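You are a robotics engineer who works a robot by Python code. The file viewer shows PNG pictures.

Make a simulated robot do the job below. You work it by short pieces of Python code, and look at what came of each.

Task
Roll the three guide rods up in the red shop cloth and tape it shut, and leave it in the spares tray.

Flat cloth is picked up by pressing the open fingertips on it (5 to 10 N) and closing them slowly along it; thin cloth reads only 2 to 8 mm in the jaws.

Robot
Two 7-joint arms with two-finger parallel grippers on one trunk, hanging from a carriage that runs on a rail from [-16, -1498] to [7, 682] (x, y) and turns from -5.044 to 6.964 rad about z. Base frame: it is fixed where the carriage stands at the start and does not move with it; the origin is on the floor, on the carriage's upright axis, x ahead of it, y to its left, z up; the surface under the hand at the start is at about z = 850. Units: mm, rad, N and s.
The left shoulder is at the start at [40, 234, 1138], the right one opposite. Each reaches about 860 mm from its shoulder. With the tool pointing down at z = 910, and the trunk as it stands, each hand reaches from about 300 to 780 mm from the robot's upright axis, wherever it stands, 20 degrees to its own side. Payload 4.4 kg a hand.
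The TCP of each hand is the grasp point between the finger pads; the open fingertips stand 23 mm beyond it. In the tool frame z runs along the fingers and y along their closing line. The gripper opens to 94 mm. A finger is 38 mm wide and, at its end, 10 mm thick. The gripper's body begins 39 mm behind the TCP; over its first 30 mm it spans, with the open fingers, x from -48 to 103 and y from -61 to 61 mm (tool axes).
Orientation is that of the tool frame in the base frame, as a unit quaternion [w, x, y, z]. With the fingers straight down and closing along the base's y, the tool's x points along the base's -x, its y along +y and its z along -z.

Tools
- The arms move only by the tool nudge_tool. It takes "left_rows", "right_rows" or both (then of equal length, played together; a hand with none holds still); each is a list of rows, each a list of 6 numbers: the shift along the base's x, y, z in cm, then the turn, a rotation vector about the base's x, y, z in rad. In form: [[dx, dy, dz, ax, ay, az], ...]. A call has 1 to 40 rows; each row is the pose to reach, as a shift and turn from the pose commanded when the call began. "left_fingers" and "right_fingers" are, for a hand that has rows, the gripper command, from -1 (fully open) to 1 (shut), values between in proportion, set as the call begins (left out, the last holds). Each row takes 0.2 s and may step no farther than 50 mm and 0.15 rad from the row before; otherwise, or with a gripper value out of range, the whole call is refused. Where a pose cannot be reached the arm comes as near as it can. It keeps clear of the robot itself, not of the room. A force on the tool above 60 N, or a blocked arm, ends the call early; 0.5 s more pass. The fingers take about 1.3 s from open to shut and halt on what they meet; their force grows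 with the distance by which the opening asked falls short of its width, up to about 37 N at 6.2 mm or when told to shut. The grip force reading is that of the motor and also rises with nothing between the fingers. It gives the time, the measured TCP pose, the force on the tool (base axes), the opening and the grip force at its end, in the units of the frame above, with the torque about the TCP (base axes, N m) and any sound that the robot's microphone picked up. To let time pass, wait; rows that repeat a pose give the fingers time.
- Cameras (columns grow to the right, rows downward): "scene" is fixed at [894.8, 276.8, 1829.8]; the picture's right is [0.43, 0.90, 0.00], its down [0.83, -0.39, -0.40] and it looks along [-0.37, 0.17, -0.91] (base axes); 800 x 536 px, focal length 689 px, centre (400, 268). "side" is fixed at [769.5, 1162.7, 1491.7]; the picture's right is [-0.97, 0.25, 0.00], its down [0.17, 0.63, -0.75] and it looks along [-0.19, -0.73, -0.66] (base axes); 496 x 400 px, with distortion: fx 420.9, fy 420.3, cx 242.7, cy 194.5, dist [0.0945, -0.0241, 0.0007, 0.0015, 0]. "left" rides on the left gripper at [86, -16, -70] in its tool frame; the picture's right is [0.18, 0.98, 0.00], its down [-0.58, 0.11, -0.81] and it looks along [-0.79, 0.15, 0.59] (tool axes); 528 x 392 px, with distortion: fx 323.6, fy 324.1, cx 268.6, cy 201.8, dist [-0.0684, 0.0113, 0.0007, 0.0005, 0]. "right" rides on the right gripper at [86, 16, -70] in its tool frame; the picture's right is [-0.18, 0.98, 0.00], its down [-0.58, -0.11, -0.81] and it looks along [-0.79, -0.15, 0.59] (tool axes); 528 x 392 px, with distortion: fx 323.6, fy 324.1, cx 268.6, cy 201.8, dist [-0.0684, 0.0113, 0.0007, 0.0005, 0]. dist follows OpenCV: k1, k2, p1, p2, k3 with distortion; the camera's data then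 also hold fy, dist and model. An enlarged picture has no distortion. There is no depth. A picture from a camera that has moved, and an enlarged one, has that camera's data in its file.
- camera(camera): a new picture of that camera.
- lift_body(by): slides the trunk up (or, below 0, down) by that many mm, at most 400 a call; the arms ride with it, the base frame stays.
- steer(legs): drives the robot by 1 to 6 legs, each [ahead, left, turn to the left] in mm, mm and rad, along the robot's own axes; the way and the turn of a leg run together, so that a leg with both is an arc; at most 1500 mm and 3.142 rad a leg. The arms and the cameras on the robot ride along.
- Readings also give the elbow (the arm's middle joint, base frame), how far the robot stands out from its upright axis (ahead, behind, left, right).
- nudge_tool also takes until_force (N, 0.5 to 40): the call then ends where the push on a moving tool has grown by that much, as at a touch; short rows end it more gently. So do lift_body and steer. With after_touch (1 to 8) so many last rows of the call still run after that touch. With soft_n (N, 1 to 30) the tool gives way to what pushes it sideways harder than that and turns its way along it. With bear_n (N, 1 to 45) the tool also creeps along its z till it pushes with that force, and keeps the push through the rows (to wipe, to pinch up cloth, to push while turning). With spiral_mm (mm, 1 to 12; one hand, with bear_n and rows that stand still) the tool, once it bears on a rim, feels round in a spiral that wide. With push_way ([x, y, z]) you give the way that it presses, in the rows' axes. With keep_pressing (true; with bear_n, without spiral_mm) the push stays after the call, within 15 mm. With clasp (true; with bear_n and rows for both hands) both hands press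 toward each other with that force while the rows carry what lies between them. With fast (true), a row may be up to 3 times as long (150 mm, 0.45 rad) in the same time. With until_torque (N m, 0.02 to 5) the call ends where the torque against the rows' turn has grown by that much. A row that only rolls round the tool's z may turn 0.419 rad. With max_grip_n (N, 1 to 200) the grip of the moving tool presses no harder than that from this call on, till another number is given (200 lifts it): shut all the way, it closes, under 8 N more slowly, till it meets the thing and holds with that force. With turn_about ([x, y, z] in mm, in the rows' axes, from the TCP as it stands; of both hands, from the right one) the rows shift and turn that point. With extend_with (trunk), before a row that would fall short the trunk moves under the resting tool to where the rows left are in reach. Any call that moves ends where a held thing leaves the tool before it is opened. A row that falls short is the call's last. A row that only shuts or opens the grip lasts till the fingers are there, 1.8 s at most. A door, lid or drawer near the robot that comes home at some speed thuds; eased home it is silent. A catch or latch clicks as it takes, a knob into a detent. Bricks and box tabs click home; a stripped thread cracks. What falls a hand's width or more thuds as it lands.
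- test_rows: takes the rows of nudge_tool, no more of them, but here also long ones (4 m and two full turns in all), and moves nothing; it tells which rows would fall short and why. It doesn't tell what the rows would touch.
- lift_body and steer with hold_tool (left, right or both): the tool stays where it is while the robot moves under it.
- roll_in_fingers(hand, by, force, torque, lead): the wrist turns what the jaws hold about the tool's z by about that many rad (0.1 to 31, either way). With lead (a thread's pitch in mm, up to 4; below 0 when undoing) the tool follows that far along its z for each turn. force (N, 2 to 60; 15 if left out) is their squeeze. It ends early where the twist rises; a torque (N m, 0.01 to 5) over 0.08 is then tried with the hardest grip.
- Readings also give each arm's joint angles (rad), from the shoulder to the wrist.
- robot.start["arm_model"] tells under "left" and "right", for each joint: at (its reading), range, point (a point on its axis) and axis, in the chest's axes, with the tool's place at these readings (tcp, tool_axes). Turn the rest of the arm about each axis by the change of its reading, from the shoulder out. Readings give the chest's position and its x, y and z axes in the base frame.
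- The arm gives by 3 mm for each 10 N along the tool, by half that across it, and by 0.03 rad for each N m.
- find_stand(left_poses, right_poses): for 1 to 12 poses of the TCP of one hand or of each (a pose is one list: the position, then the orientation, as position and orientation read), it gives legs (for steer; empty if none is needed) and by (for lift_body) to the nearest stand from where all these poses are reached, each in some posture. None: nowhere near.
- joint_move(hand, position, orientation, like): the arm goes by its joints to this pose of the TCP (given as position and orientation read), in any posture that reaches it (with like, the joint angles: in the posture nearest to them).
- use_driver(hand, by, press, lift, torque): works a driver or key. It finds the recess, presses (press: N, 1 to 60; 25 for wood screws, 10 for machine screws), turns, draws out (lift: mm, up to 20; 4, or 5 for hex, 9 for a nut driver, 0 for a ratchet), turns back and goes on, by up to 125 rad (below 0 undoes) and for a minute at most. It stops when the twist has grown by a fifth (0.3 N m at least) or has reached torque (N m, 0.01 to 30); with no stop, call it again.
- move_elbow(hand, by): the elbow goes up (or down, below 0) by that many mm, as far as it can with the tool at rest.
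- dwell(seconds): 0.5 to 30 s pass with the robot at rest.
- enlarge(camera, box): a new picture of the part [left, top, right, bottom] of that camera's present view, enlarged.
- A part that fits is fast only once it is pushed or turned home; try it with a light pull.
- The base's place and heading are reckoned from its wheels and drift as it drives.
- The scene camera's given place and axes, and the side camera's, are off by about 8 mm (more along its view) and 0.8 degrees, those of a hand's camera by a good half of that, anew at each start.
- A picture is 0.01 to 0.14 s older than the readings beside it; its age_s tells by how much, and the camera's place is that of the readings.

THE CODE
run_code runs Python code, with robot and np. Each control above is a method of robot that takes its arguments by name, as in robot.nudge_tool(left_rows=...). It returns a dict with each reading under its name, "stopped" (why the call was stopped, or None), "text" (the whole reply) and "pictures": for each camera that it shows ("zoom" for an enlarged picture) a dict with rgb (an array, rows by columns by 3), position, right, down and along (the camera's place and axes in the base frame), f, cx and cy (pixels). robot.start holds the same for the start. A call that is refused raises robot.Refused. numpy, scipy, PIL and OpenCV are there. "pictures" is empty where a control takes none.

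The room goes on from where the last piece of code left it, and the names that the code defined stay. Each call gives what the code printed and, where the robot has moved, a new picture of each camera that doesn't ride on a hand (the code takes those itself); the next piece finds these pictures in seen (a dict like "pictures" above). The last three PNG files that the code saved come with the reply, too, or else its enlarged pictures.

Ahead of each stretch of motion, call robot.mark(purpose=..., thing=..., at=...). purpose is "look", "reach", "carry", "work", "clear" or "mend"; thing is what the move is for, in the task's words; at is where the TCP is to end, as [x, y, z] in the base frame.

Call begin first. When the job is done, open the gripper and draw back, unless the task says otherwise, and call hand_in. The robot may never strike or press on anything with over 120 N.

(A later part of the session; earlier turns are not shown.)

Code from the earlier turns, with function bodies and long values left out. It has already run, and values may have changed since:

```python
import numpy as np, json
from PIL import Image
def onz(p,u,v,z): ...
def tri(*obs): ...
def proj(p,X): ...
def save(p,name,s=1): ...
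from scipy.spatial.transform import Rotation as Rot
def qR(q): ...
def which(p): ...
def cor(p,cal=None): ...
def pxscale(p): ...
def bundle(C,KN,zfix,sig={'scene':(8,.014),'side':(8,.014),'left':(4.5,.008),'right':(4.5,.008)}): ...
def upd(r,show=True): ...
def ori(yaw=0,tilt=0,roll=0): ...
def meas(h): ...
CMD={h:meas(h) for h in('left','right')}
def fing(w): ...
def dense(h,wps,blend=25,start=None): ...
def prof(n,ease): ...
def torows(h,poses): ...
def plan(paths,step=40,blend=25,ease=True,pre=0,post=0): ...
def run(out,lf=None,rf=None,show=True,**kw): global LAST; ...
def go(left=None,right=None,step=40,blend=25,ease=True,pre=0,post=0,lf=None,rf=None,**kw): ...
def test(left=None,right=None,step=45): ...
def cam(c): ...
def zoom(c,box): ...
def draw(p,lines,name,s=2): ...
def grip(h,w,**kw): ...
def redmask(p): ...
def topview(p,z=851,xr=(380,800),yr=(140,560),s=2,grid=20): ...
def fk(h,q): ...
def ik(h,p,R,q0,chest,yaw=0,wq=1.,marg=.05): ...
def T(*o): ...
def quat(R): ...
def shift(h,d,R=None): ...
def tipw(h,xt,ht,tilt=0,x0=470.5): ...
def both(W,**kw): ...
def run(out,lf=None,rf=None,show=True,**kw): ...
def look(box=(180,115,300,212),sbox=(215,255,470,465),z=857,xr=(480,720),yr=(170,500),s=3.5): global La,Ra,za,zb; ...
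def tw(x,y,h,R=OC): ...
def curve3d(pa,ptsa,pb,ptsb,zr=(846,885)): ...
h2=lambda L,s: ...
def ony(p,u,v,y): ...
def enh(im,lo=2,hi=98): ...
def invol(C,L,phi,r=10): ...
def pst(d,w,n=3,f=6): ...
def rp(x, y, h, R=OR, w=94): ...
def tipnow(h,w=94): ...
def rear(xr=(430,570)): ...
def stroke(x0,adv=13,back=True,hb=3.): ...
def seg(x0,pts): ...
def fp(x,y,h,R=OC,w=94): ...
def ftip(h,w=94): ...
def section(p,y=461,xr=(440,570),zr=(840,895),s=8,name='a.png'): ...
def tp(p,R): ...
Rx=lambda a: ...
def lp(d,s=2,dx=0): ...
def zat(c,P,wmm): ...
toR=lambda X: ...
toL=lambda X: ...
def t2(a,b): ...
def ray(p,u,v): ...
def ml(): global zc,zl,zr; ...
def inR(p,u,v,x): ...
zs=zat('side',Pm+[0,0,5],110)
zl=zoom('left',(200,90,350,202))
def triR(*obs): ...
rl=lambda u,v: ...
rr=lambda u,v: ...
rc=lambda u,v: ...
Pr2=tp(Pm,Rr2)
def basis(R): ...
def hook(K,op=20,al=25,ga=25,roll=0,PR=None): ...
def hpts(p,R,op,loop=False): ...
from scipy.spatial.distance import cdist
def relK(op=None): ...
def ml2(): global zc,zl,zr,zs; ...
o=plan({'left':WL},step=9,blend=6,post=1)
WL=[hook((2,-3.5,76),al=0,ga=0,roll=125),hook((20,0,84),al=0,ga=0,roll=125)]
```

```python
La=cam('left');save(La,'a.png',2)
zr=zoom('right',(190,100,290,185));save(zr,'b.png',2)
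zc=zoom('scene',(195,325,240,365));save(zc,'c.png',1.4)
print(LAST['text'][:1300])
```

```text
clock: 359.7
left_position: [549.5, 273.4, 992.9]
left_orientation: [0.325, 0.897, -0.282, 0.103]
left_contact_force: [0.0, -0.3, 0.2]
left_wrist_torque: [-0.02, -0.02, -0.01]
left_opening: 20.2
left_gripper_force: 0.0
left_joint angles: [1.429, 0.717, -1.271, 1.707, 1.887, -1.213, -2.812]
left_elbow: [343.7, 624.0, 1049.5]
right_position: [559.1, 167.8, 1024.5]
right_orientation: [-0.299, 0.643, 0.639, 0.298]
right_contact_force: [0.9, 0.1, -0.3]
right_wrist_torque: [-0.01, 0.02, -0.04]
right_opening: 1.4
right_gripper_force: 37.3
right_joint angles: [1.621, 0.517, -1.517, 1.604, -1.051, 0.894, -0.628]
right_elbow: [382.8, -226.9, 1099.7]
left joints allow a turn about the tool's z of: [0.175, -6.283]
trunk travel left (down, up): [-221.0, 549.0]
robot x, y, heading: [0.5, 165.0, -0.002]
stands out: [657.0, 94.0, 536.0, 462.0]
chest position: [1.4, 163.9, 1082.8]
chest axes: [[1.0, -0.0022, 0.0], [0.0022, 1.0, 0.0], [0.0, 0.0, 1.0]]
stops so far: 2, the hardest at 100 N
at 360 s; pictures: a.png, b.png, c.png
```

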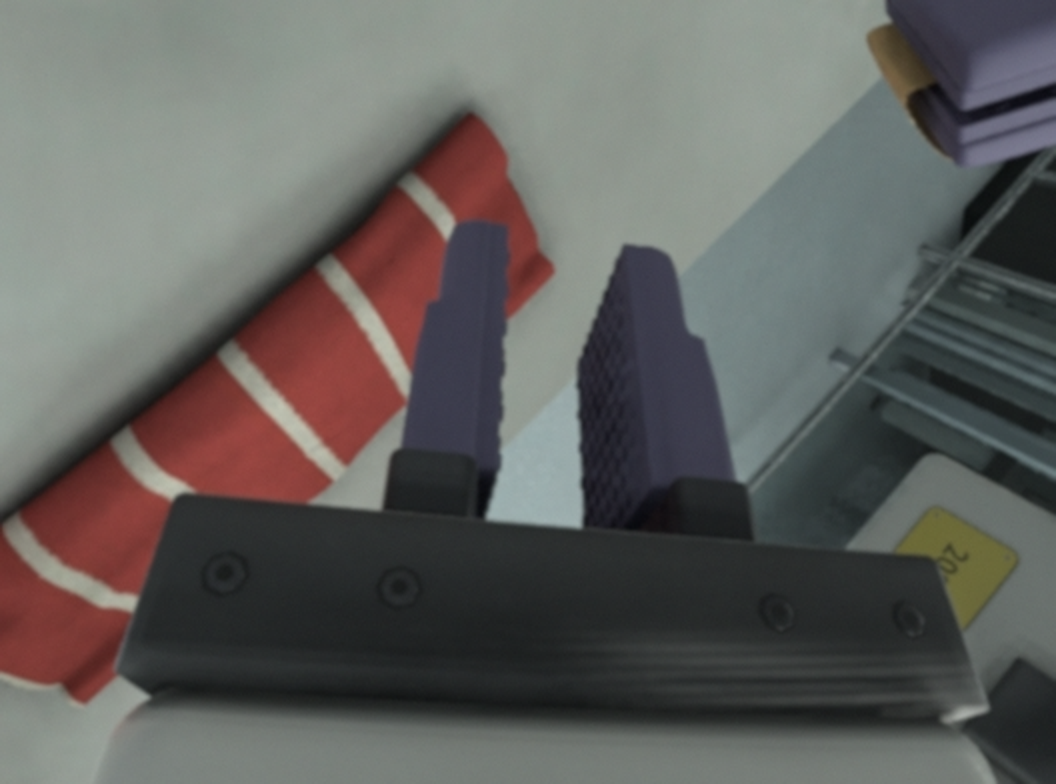

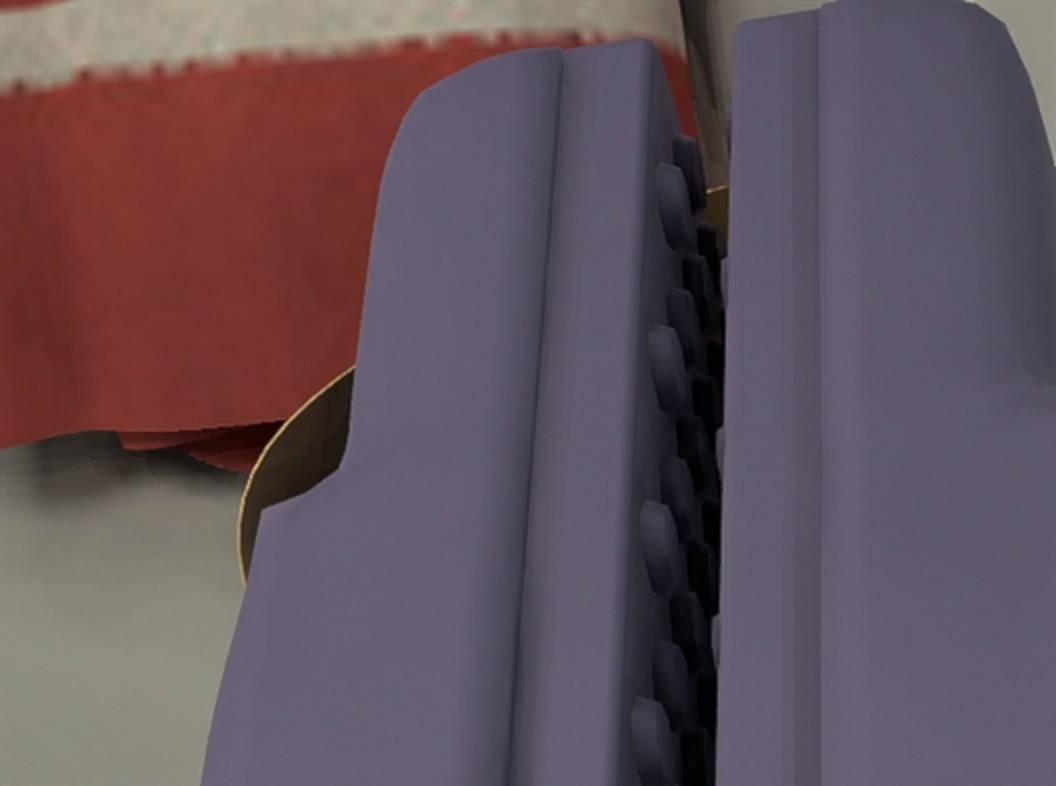

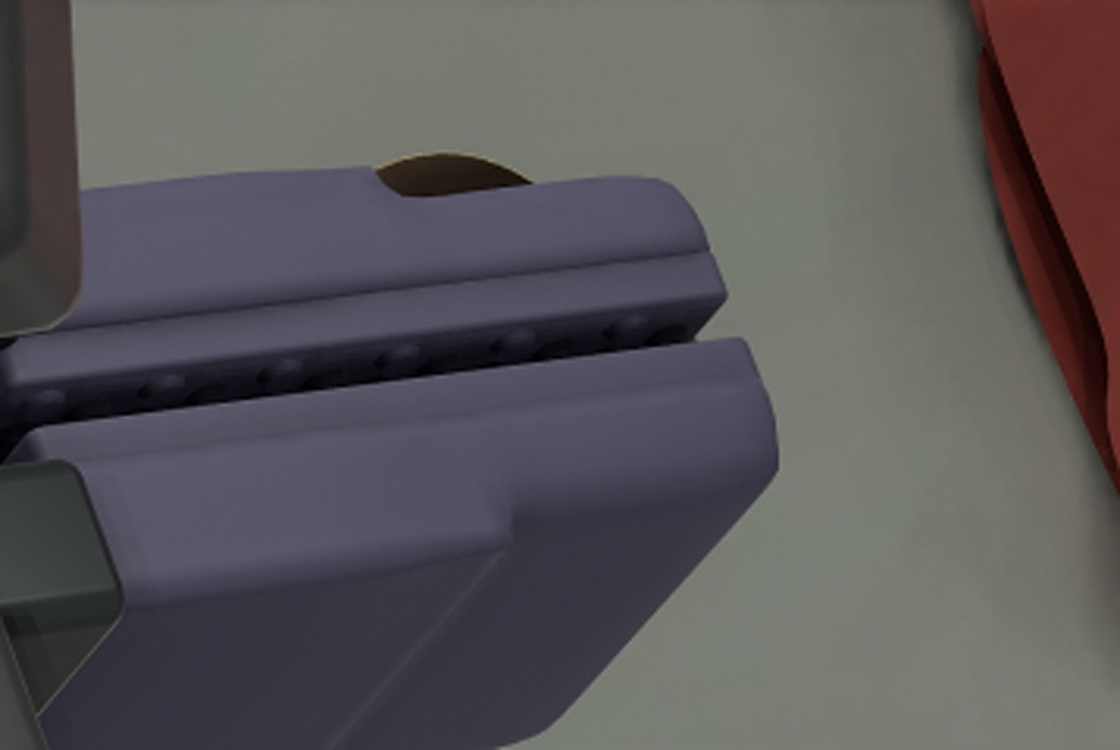

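```python
R90=Rx(90)*ori(0);Pm=np.array([540.,175,1005]);PR=tp(Pm,R90)
def relpose(PR,pos,xa,za):
    p,R=PR;B=np.array(basis(R)).T;xa,za=B@np.array(xa,float),B@np.array(za,float)
    return (p+B@np.array(pos,float),Rot.from_matrix(np.array([xa,np.cross(za,xa),za]).T))
def edge(xc,d,zt): return relpose(PR,(xc,10.9+d+19,zt+23),(0,1,0),(0,0,-1))
FL=Rot.from_euler('z',180,degrees=True)
def hk(K,op=20,al=25,ga=25,roll=0,P=None):
    p,R=hook(K,op,al,ga,roll,P or PR);return (p,R*FL)
def lng(wl,wr):
    wl=[w if w is not None else wl[i-1] for i,w in enumerate(wl)]
    a={'left_rows':torows('left',wl),'right_rows':torows('right',wr)};print(robot.test_rows(**a)['text'])
mid=tp([520,270,1010],Rx(-70)*ori(0))
chain=[(CMD['left'][0]+[0,20,15],Rx(-55)*ori(-60)),mid,edge(-4,9,45),edge(-4,2,3)]
print([round(np.degrees((a[1]*b[1].inv()).magnitude())) for a,b in zip([CMD['left']]+chain,chain)])
lng(chain,[PR]*4)
chain2=[edge(-4,25,60),hk((50,35,40)),hk((-7,21,29)),hk((-9,22,46),al=6,ga=10,roll=65),hk((-7,5,56),al=0,ga=0,roll=130),hk((-7,0,58),al=0,ga=0,roll=180),hk((-23,0,73),al=0,ga=-90,roll=180)]
print([round(np.degrees((a[1]*b[1].inv()).magnitude())) for a,b in zip([chain[-1]]+chain2,chain2)])
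try: lng(chain+chain2,[PR]*11)
except Exception as e: print(e)
```

```text
[67, 62, 92, 0]
left hand would fall short: row 3 (row 3: joint 7 at its end (1 is at the shoulder); short by 32.0 mm and 1.99 rad; another posture of the arm reaches the last pose; with extend_with the robot looks for a place from which the rows are in reach)
[0, 89, 0, 65, 65, 50, 90]
left hand would fall short: row 3, 9 (row 3: joint 7 at its end (1 is at the shoulder); short by 32.0 mm and 1.99 rad; another posture of the arm reaches the last pose; with extend_with the robot looks for a place from which the rows are in reach)
at 360 s; pictures: scene, side
```

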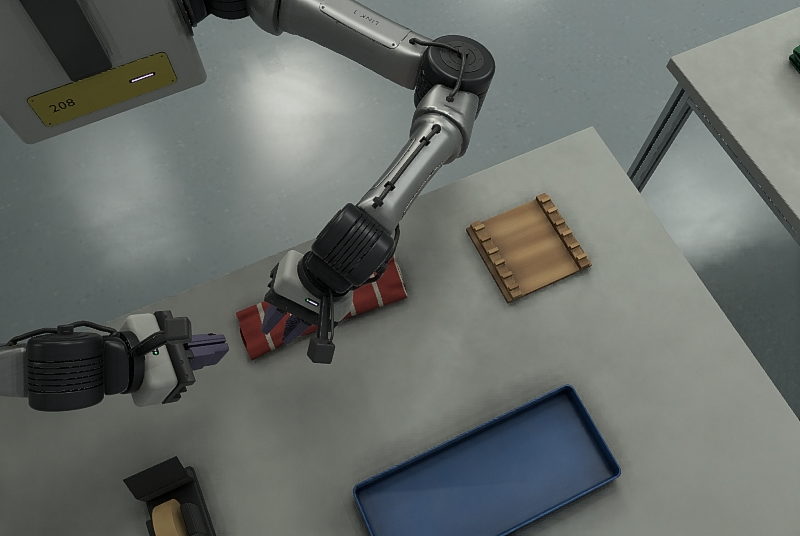

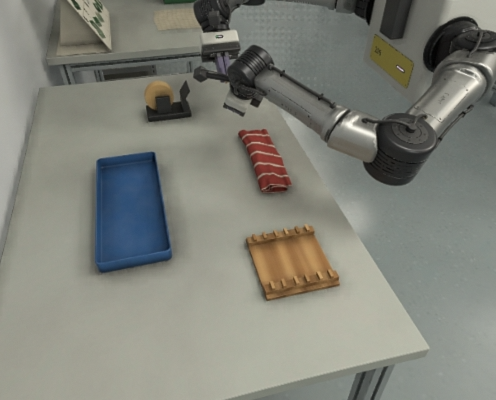

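```python
def unwrap(rows):
    out=[];prev=np.zeros(3)
    for r_ in rows:
        v=np.array(r_[3:]);n=np.linalg.norm(v)
        c=[v]+([v*(1-2*np.pi/n)] if n>1e-6 else [])
        v=min(c,key=lambda a:np.linalg.norm(a-prev));prev=v;out.append(list(r_[:3])+[float(t) for t in v])
    return out
def densify(start,ws,maxdeg=32):
    out=[];a=start
    for b in ws:
        dv=(b[1]*a[1].inv()).as_rotvec();n=max(1,int(np.ceil(np.degrees(np.linalg.norm(dv))/maxdeg)))
        out+=[(a[0]+(b[0]-a[0])*k/n,Rot.from_rotvec(dv*k/n)*a[1]) for k in range(1,n+1)];a=b
    return out
dl=densify(CMD['left'],chain+chain2);print(len(dl))
try: print(robot.test_rows(left_rows=unwrap(torows('left',dl)),right_rows=torows('right',[PR]*len(dl)))['text'])
except Exception as e: print(e)
print([j['range'] for j in robot.start['arm_model']['left']['joints']] if 'joints' in robot.start['arm_model']['left'] else robot.start['arm_model']['left'])
```

```text
25
every row is in reach
{'at': [0.60371, 1.91707, -0.196, 2.29947, 2.0731, -1.68826, 0.61942], 'range': [[-1.15192, 2.96706], [-0.40143, 2.56563], [-2.56563, 2.56563], [0.03491, 2.51327], [-2.86234, 2.86234], [-2.00713, 2.00713], [-3.00197, 3.00197]], 'point': [[40.0, 161.4, 0.0], [40.0, 234.4, 0.0], [18.4, 340.0, 31.4], [-3.7, 588.7, 117.3], [95.0, 551.9, 144.5], [273.9, 424.2, 170.4], [273.9, 424.2, 115.4]], 'axis': [[0.0, -1.0, 0.0], [0.8232, 0.0, 0.5678], [0.1927, -0.9407, -0.2793], [0.3635, 0.3328, -0.8701], [-0.8083, 0.577, -0.117], [-0.581, -0.8139, -0.0007], [-0.0003, -0.0006, 1.0]], 'slides': [False, False, False, False, False, False, False], 'tcp': [274.0, 424.3, 8.4], 'tool_axes': [[-1.0, 0.0005, -0.0003], [0.0005, 1.0, 0.0006], [0.0003, 0.0006, -1.0]]}
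at 360 s; pictures: scene, side
```

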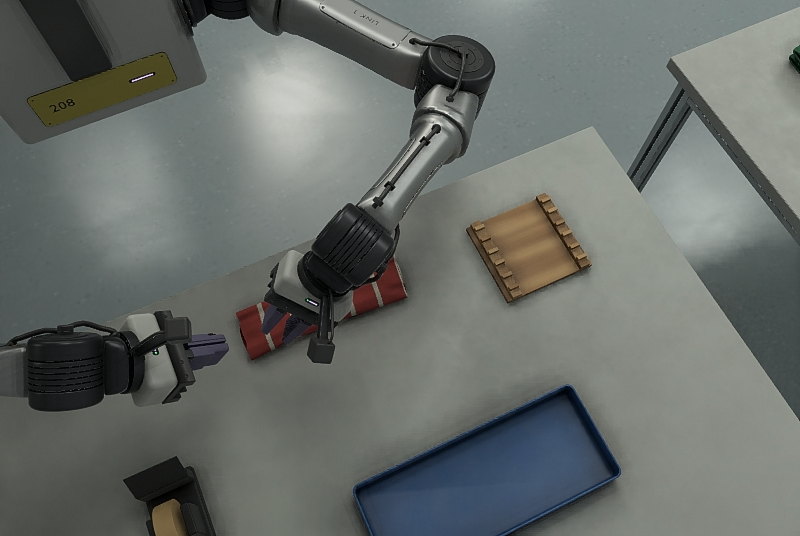

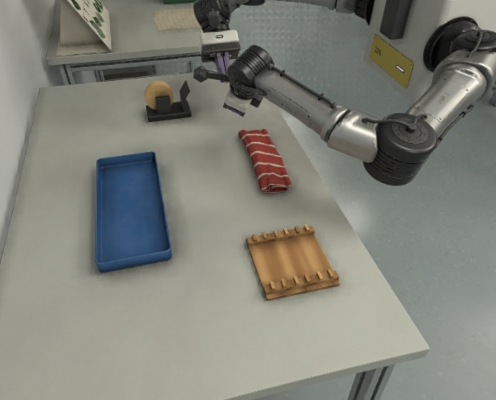

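```python
if '_torows0' not in globals(): _torows0=torows
def torows(h,ps): return unwrap(_torows0(h,ps))
Pm=np.array([540.,175,1015]);PR=tp(Pm,R90)
WL=[(CMD['left'][0]+[0,20,35],Rx(-55)*ori(-60)),tp([520,270,1030],Rx(-70)*ori(0)),edge(-5,12,50)]
o=plan({'left':WL,'right':[PR]},step=42,blend=40)
print(len(o['left']),[round(cdist(hpts(*a,36),hpts(*b,1.5,True)).min()) for a,b in zip(o['left'],o['right'])],min(hpts(*a,36)[:,2].min() for a in o['left']))
robot.mark(purpose='mend',thing='tape strip curled round the right finger again: free it and keep both ends held',at=[float(v) for v in WL[-1][0]])
r=run(o,lf=38)
def ml3(lb=(150,20,390,200),rb=(130,60,310,195),dz=25):
    global zl,zr,zs,zc
    zl=zoom('left',lb);save(zl,'a.png',2)
    zr=zoom('right',rb);save(zr,'b.png',2)
    P=meas('right')[0]+meas('right')[1].apply([0,-12,dz])
    zs=zat('side',P,120);zc=zat('scene',P,120)
    Image.fromarray(np.hstack([np.array(Image.fromarray(z['rgb'].astype('uint8')).resize((760,560),Image.LANCZOS)) for z in(zs,zc)])).save('c.png')
def ltip():
    pl,Rl=meas('left');p,R=meas('right');q=pl+Rl.apply([0,0,23])-p;return np.array([q@b for b in basis(R)]).round(1)
ml3();print(ltip())
```

```text
32 [34, 36, 40, 44, 47, 50, 53, 56, 60, 64, 66, 68, 69, 70, 71, 72, 73, 74, 71, 65, 60, 54, 49, 44, 39, 35, 31, 27, 23, 18, 16, 15] 939.1440980403529
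t 366.6 stopped: None
   left [497.7, 223.5, 1009.4] cmd [ 498.1  225.  1010. ] F [0.4, -0.2, -0.4] T [0.0, 0.01, -0.01] open 38.1 g 0.0
   right [540.4, 152.6, 1014.7] cmd [ 540.  152. 1015.] F [-0.8, -0.2, -0.4] T [-0.01, -0.01, -0.03] open 1.4 g 37.0
[-5.2 43.  47.7]
at 367 s; pictures: scene, side, a.png, b.png, c.png
```

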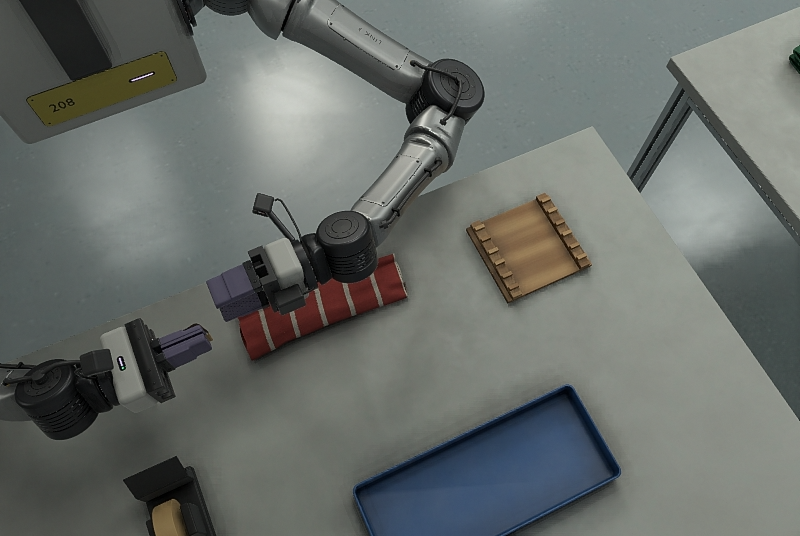

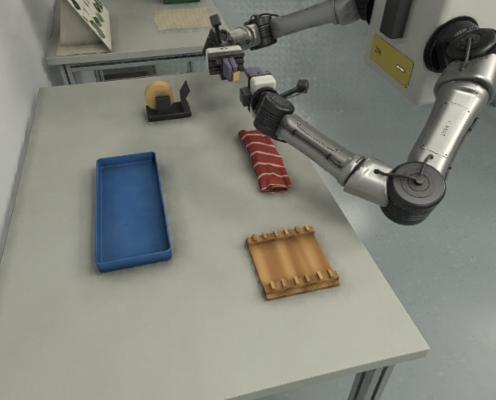

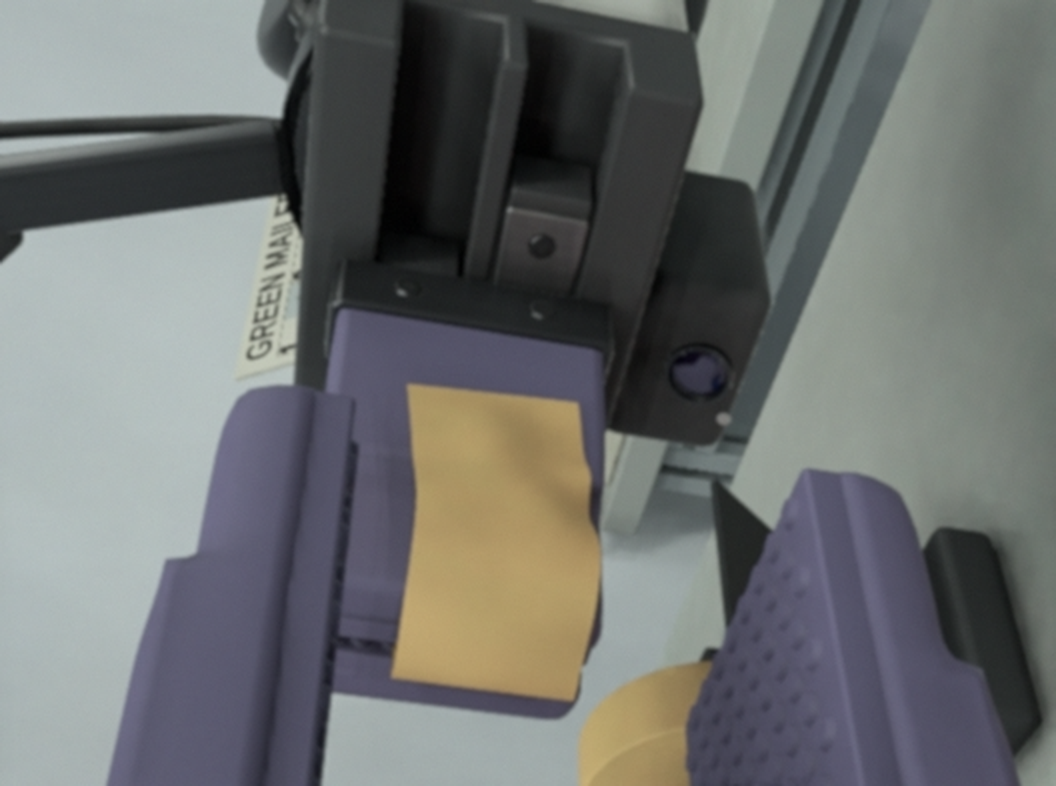

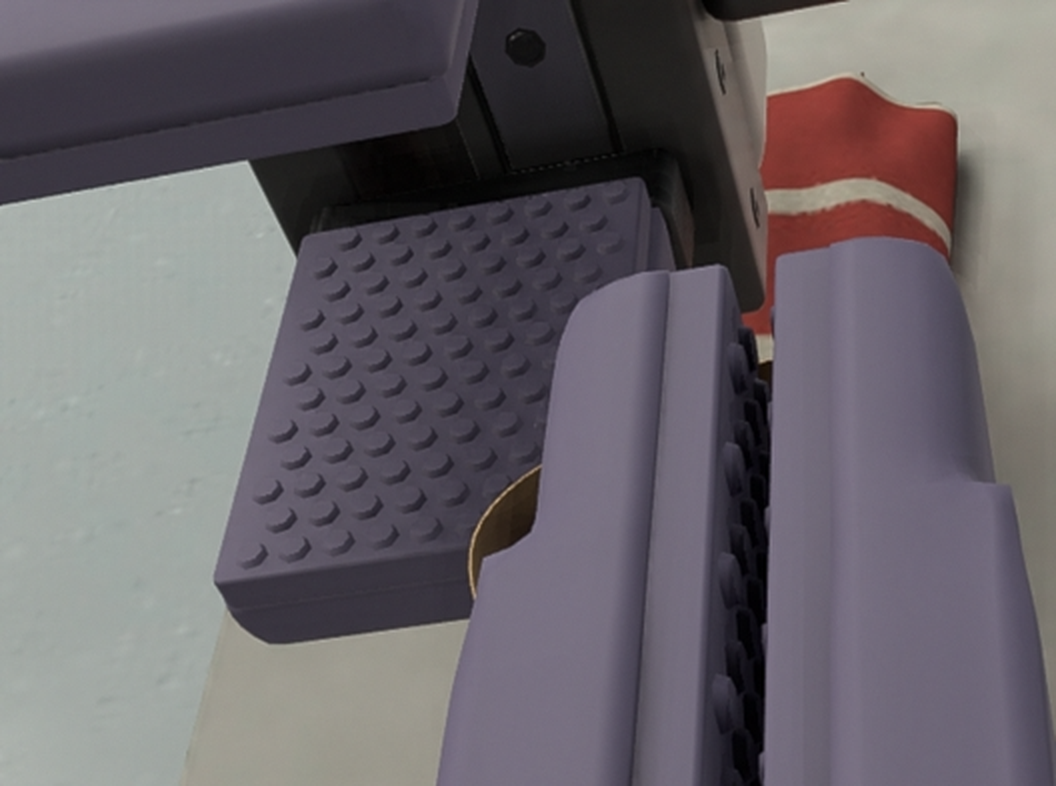

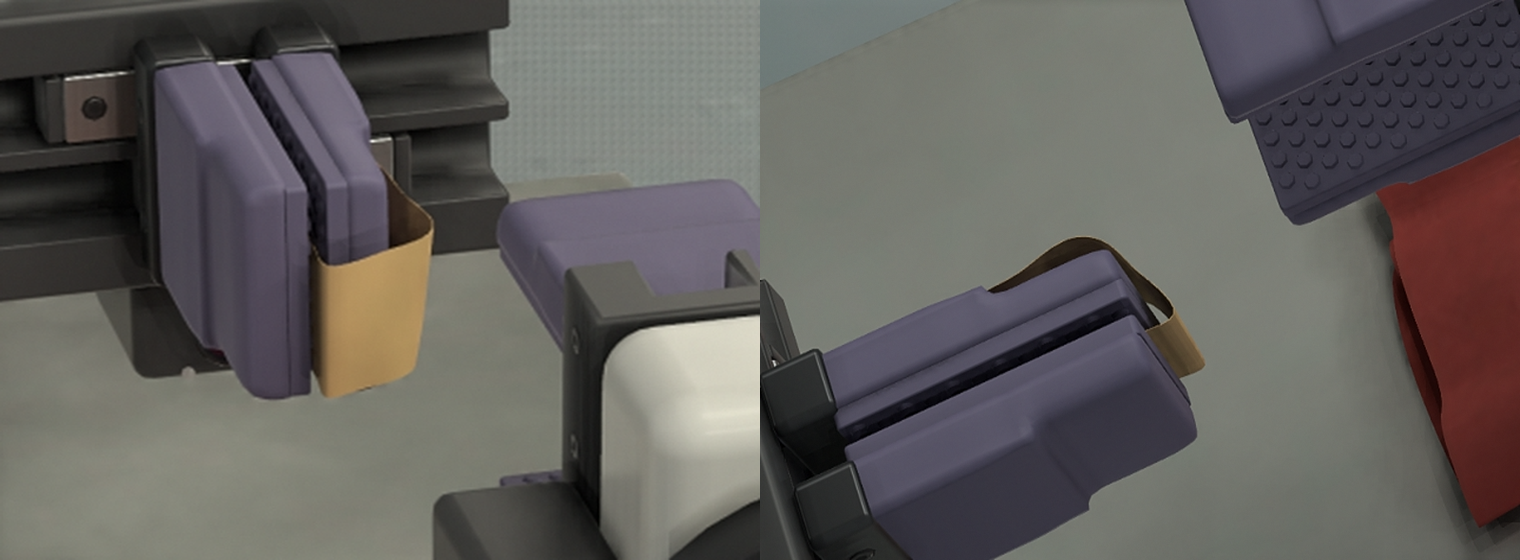

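```python
pr,Rr=meas('right');print(LAST['left_elbow'],LAST['right_elbow'])
rl=lambda u,v:ray(zl,u/2,v/2);rr=lambda u,v:ray(zr,u/2,v/2)
def onplane(od,ax,val):
    o,d=od;o2,d2=Rr.inv().apply(o-pr),Rr.inv().apply(d);return (o2+d2*(val-o2[ax])/d2[ax]).round(1)
print('finger refs',[onplane(rl(u,v),1,y) for u,v,y in((338,310,-14),(603,350,-14),(601,630,-9),(575,712,9))])
print('tape',[onplane(rl(u,v),1,y) for u,v,y in((407,384,-15),(579,403,-15),(416,510,-19),(600,545,-19),(393,678,0),(575,701,0))])
print('bulge',[onplane(rr(u,v),0,7) for u,v in((540,466),(500,495),(475,530),(469,560),(474,597))])
H,Wd=zc['rgb'].shape[:2];rc=lambda u,v:ray(cor(zc),(u-760)*Wd/760,v*H/560)
print('scene ref',onplane(rc(1130,280),0,18.5),onplane(rc(992,292),0,18.5))
print('scene edge',[onplane(rc(u,v),0,7) for u,v in((1145,329),(1172,313),(1160,290),(1120,262),(1100,243),(1080,236),(1050,250),(1020,275),(993,290))])
```

```text
[297.3, 638.3, 947.6] [335.3, -257.2, 943.6]
finger refs [array([ 16.4, -14. , -21. ]), array([-20.6, -14. , -21.8]), array([-20.1,  -9. ,  27. ]), array([-20.9,   9. ,  25.3])]
tape [array([  6.3, -15. ,  -6.3]), array([-16.7, -15. ,  -8. ]), array([  4.1, -19. ,  21.4]), array([-17.8, -19. ,  22.9]), array([ 4.2,  0. , 31.1]), array([-18.8,   0. ,  31.1])]
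bulge [array([  7. , -18.3,  23.6]), array([  7. , -20.9,  21.3]), array([  7. , -22.3,  18.3]), array([  7. , -22.4,  15.6]), array([  7. , -21.7,  12.2])]
scene ref [18.5 -5.4 26. ] [ 18.5 -13.6   3.8]
scene edge [array([ 7. , -1.6, 24.3]), array([ 7. , -2.1, 29.4]), array([ 7. , -6.7, 28.8]), array([  7. , -14.2,  23.9]), array([  7. , -18.7,  21.8]), array([  7. , -21.4,  19. ]), array([  7. , -21.3,  13.5]), array([  7. , -19.5,   7.4]), array([  7. , -19.1,   2.3])]
at 367 s; pictures: none, as the robot has not moved
```

```python
r=go(left=[edge(-5,6,30),edge(-5,4.3,4)],step=8,blend=8,until_force=3,post=1)
print(ltip());zl0=zoom('left',(170,70,390,235))
r=run({'left':[CMD['left']]*3},lf=24.3)
ml3((170,70,390,235));Image.fromarray(np.hstack([zl0['rgb'],zl['rgb']]).astype('uint8')).resize((1584,590),Image.LANCZOS).save('a.png')
```

```text
t 369.0 stopped: None
   left [505.2, 178.9, 1010.4] cmd [ 505.8  179.  1010. ] F [-0.1, -0.1, 0.9] T [-0.02, 0.06, 0.03] open 38.1 g 0.0
[-4.1 35.3  3.1]
t 370.1 stopped: None
   left [505.1, 178.7, 1010.2] cmd [ 505.8  179.  1010. ] F [-0.2, -0.3, 0.0] T [0.07, 0.0, 0.02] open 25.3 g 2.7
at 370 s; pictures: scene, side, b.png, c.png, a.png
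```

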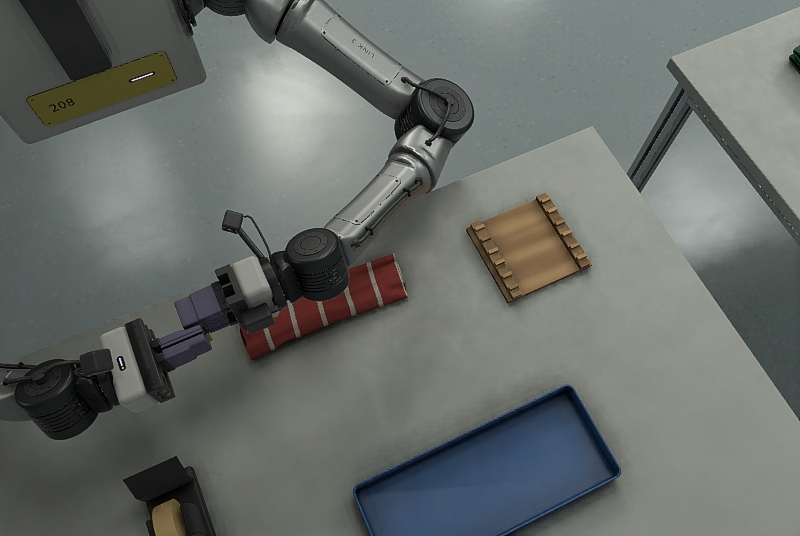

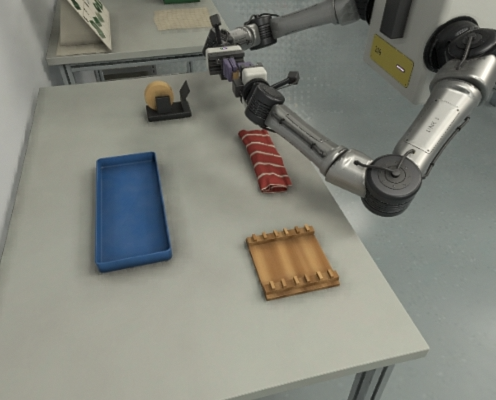

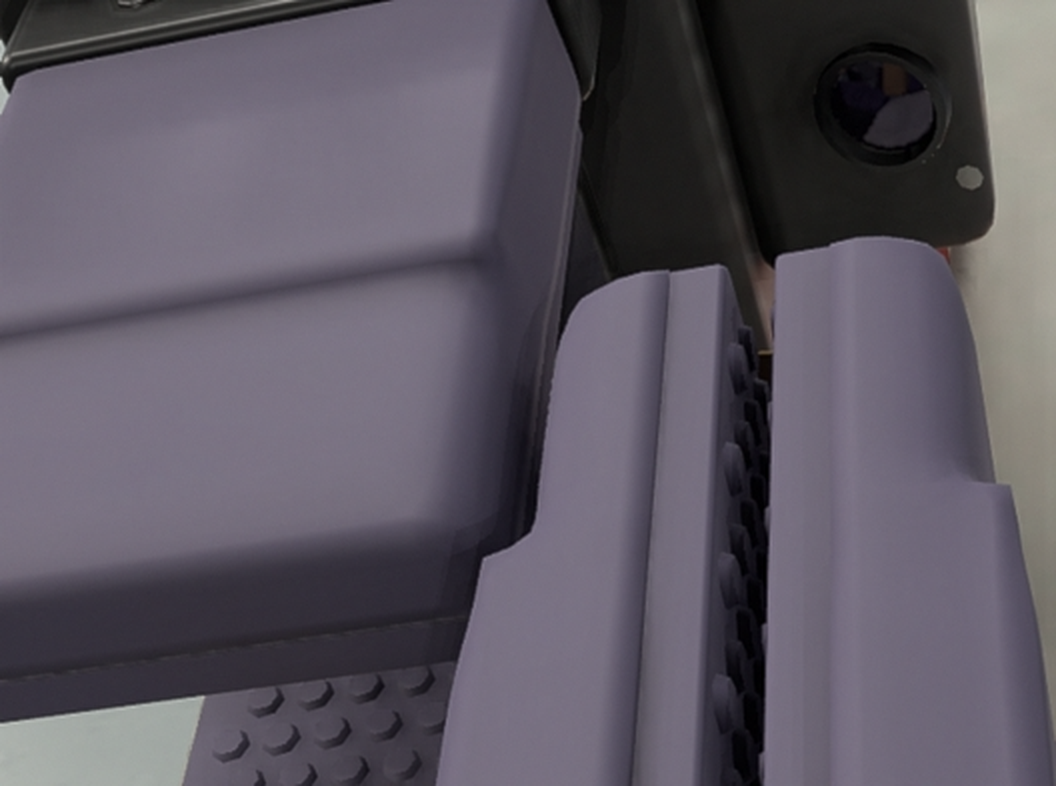

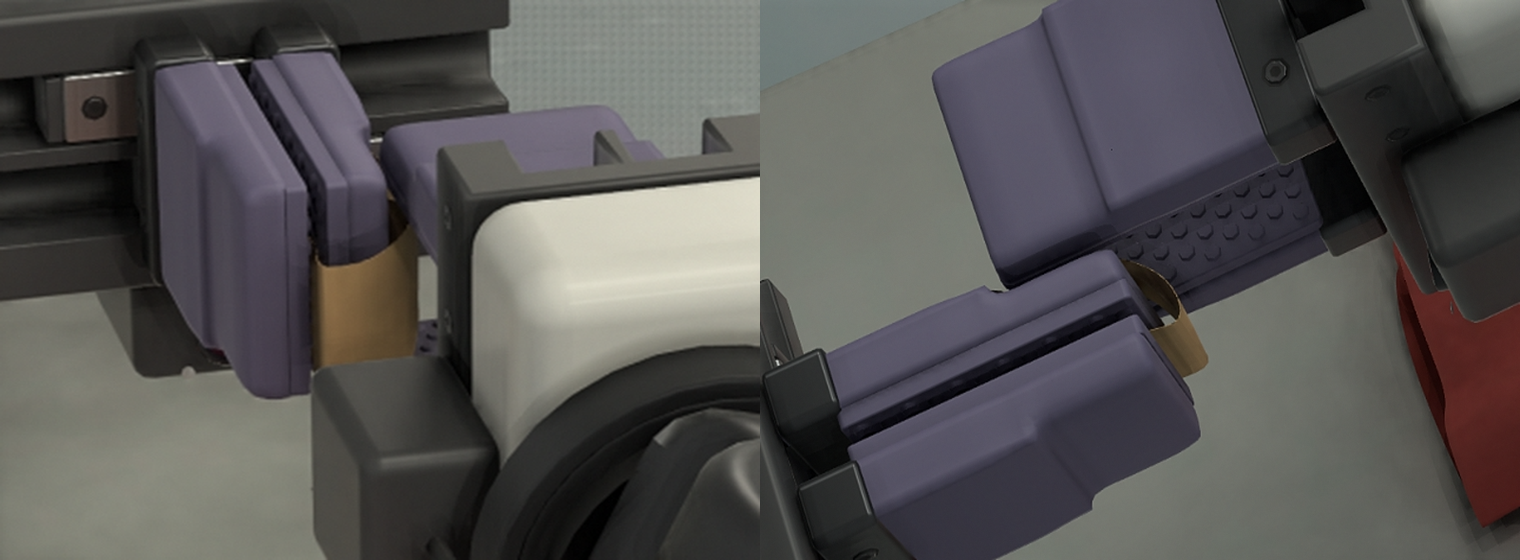

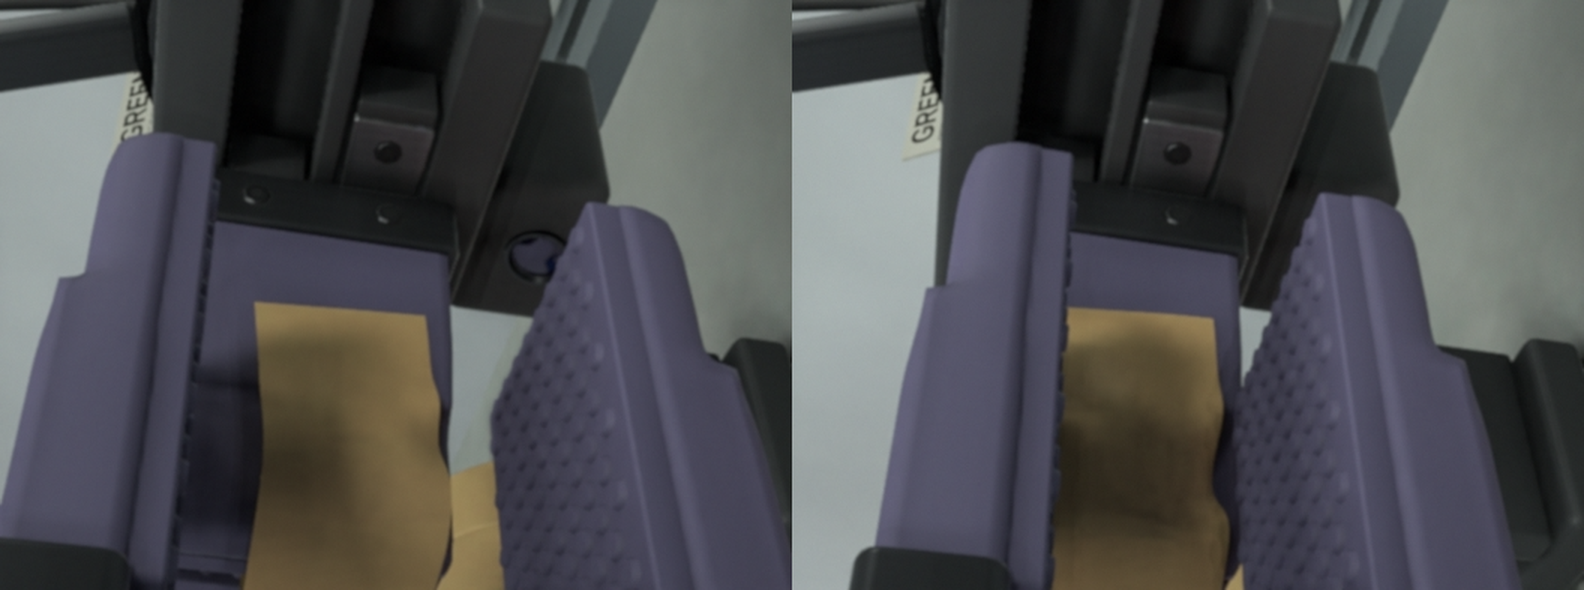

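```python
r=go(left=[edge(-5,7.3,9),edge(-5,8.8,15),edge(-5,8.3,22)],step=3,blend=3,post=1)
print(ltip());ml3((170,70,390,235))
```

```text
t 371.9 stopped: stopped in row 7 (left hand): the held thing left the tool; the commanded pose is now the measured one
   left [500.2, 191.7, 1010.4] cmd [ 500.2  191.7 1010.4] F [-1.5, -0.2, -0.2] T [-0.01, -0.01, -0.01] open 24.2 g 0.2
Traceback (most recent call last):
  File "code181", line 1, in <module>
    r=go(left=[edge(-5,7.3,9),edge(-5,8.8,15),edge(-5,8.3,22)],step=3,blend=3,post=1)
  File "code8", line 50, in go
    return run(plan({h:w for h,w in(('left',left),('right',right)) if w},step,blend,ease,pre,post),lf,rf,**kw)
  File "code40", line 12, in run
    raise RuntimeError('stopped or short: '+r['text'][-400:])
RuntimeError: stopped or short: : [3.84, -2.793]
trunk travel left (down, up): [-221.0, 549.0]
robot x, y, heading: [0.5, 165.0, -0.002]
stands out: [595.0, 94.0, 531.0, 501.0]
chest position: [1.9, 164.0, 1083.4]
chest axes: [[1.0, -0.0022, 0.0], [0.0022, 1.0, -0.0001], [0.0, 0.0001, 1.0]]
stops so far: 2, the hardest at 100 N
stopped in row 7 (left hand): the held thing left the tool; the commanded pose is now the measured one
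at 372 s; pictures: scene, side
```

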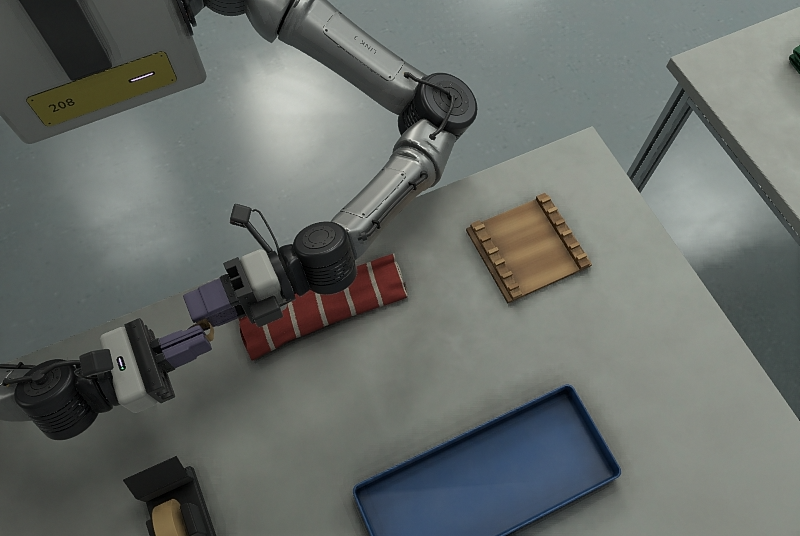

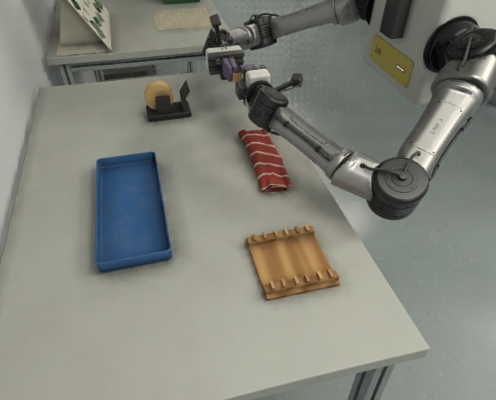

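```python
print(ltip());ml3((170,70,390,235))
pr,Rr=meas('right')
```

```text
[-4.2 40.5 16.2]
at 372 s; pictures: a.png, b.png, c.png
```

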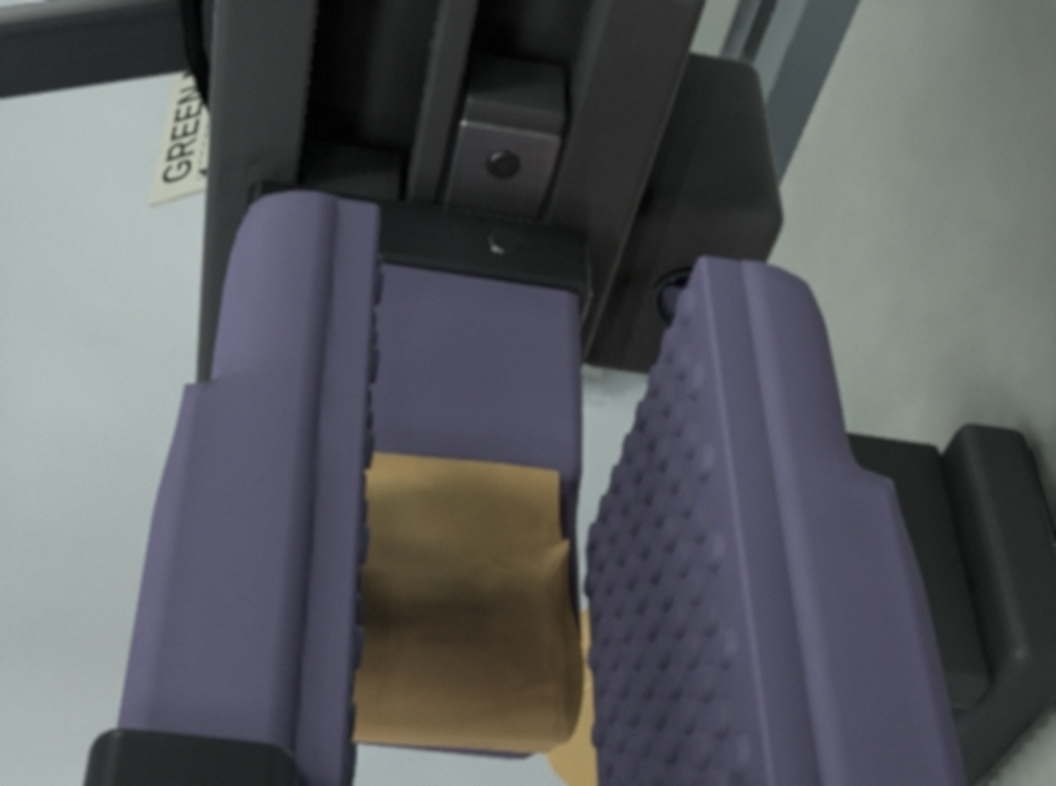

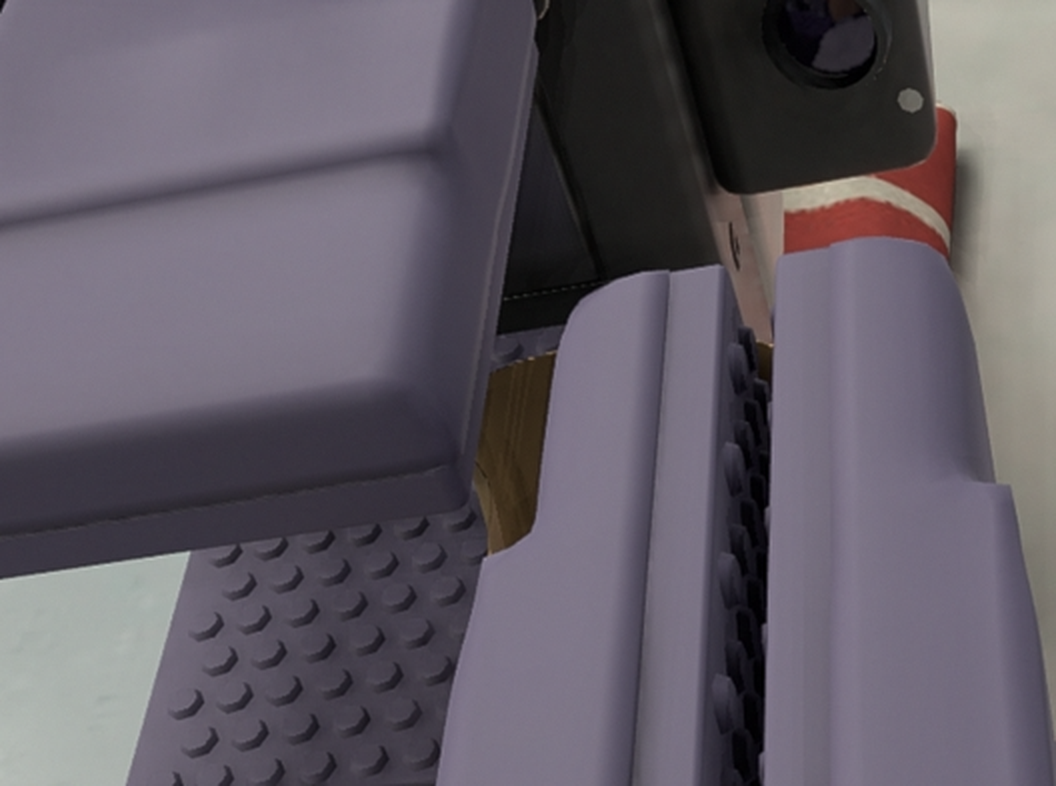

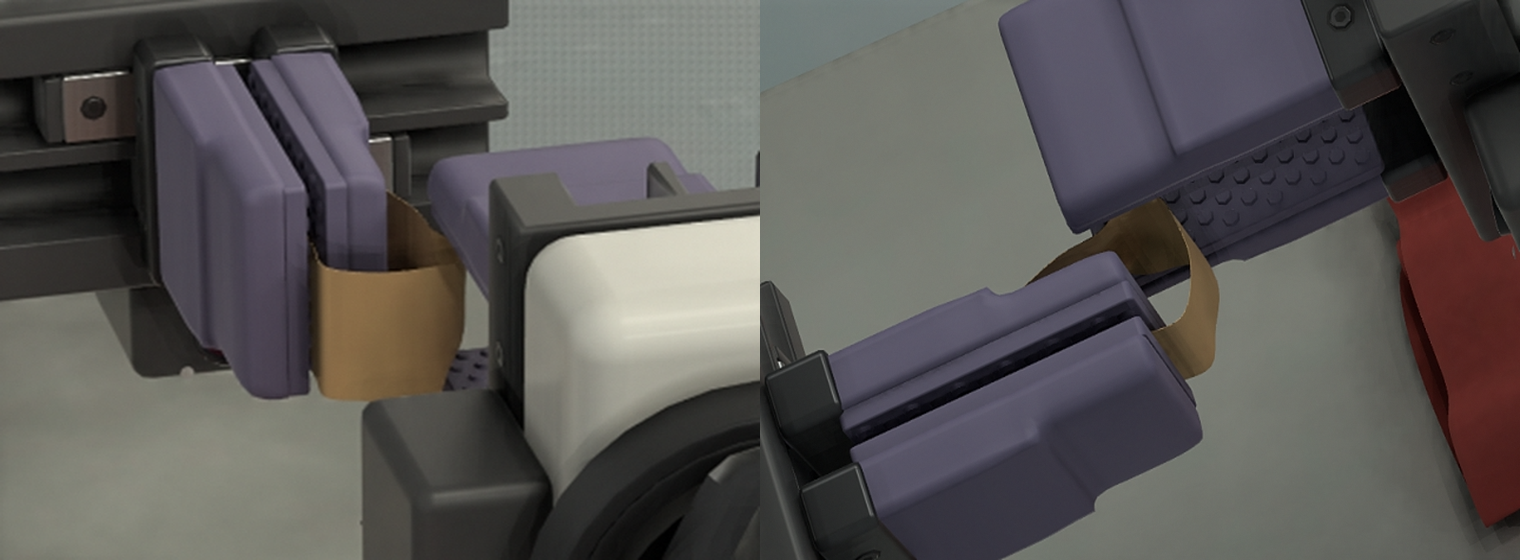

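```python
H,Wd=zc['rgb'].shape[:2];rc=lambda u,v:ray(cor(zc),(u-760)*Wd/760,v*H/560)
print([tuple((onplane(rc(u,v),0,7)[1:]*[-1,1]+[-1.6,-1.3]).round(1)) for u,v in((1150,331),(1182,315),(1191,290),(1190,255),(1180,222),(1162,201),(1140,205),(1110,222),(1085,238),(1055,258),(1028,282))])
rr=lambda u,v:ray(zr,u/2,v/2)
print([onplane(rr(u,v),0,7) for u,v in((555,352),(492,372),(480,470),(487,530))])
```

```text
[(np.float64(0.0), np.float64(23.0)), (np.float64(0.2), np.float64(28.9)), (np.float64(3.6), np.float64(31.6)), (np.float64(9.3), np.float64(33.4)), (np.float64(15.3), np.float64(33.6)), (np.float64(20.1), np.float64(31.8)), (np.float64(21.1), np.float64(28.1)), (np.float64(20.5), np.float64(22.4)), (np.float64(19.8), np.float64(17.6)), (np.float64(18.8), np.float64(11.8)), (np.float64(16.9), np.float64(6.2))]
[array([  7. , -18.4,  35.2]), array([  7. , -22.9,  34.1]), array([  7. , -22.7,  24. ]), array([  7. , -21.5,  18. ])]
at 372 s; pictures: none, as the robot has not moved
```

```python
r=run({'left':[CMD['left']]*2},lf=33,show=False)
r=go(left=[edge(-4.5,3.6,15)],step=3,post=1)
r=run({'left':[CMD['left']]*3},lf=23.8)
print(ltip())
try: r=go(left=[edge(-4.5,7.5,22.5)],step=2.5,post=1)
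except RuntimeError as e: print('slip')
print(ltip());ml3((170,70,390,235))
```

```text
t 374.3 stopped: None
   left [506.3, 189.1, 1010.3] cmd [ 506.5  190.  1010.5] F [0.3, 0.1, 0.2] T [0.01, 0.03, 0.0] open 33.4 g 0.0
t 375.7 stopped: stopped in row 2 (left hand): the held thing left the tool; the commanded pose is now the measured one
   left [505.9, 187.7, 1011.0] cmd [ 505.9  187.7 1011. ] F [0.2, 0.3, -0.9] T [0.0, -0.03, 0.01] open 22.0 g 0.7
Traceback (most recent call last):
  File "code184", line 3, in <module>
    r=run({'left':[CMD['left']]*3},lf=23.8)
  File "code40", line 12, in run
    raise RuntimeError('stopped or short: '+r['text'][-400:])
RuntimeError: stopped or short: 's z of: [3.84, -2.793]
trunk travel left (down, up): [-221.0, 549.0]
robot x, y, heading: [0.5, 165.0, -0.002]
stands out: [595.0, 94.0, 527.0, 501.0]
chest position: [1.8, 164.2, 1083.4]
chest axes: [[1.0, -0.0022, 0.0], [0.0022, 1.0, 0.0], [0.0, 0.0, 1.0]]
stops so far: 2, the hardest at 100 N
stopped in row 2 (left hand): the held thing left the tool; the commanded pose is now the measured one
at 376 s; pictures: scene, side
```

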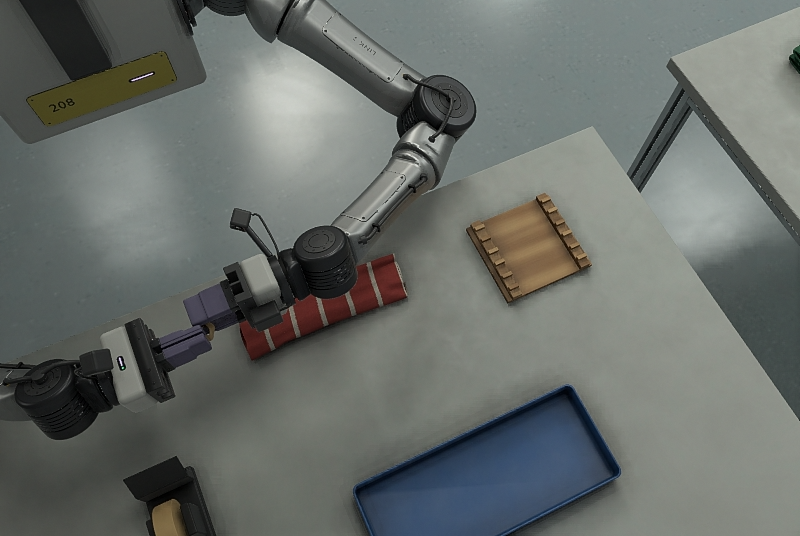

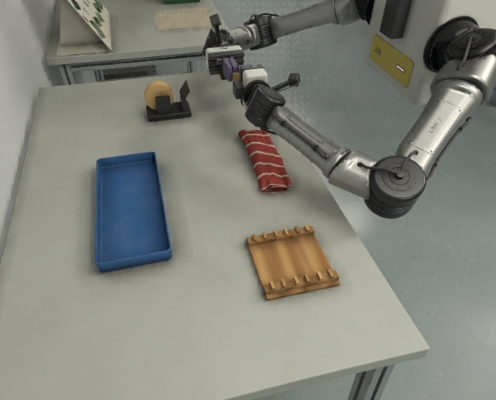

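```python
print(ltip());ml3((170,70,390,235))
```

```text
[-4.3 34.6 12. ]
at 376 s; pictures: a.png, b.png, c.png
```

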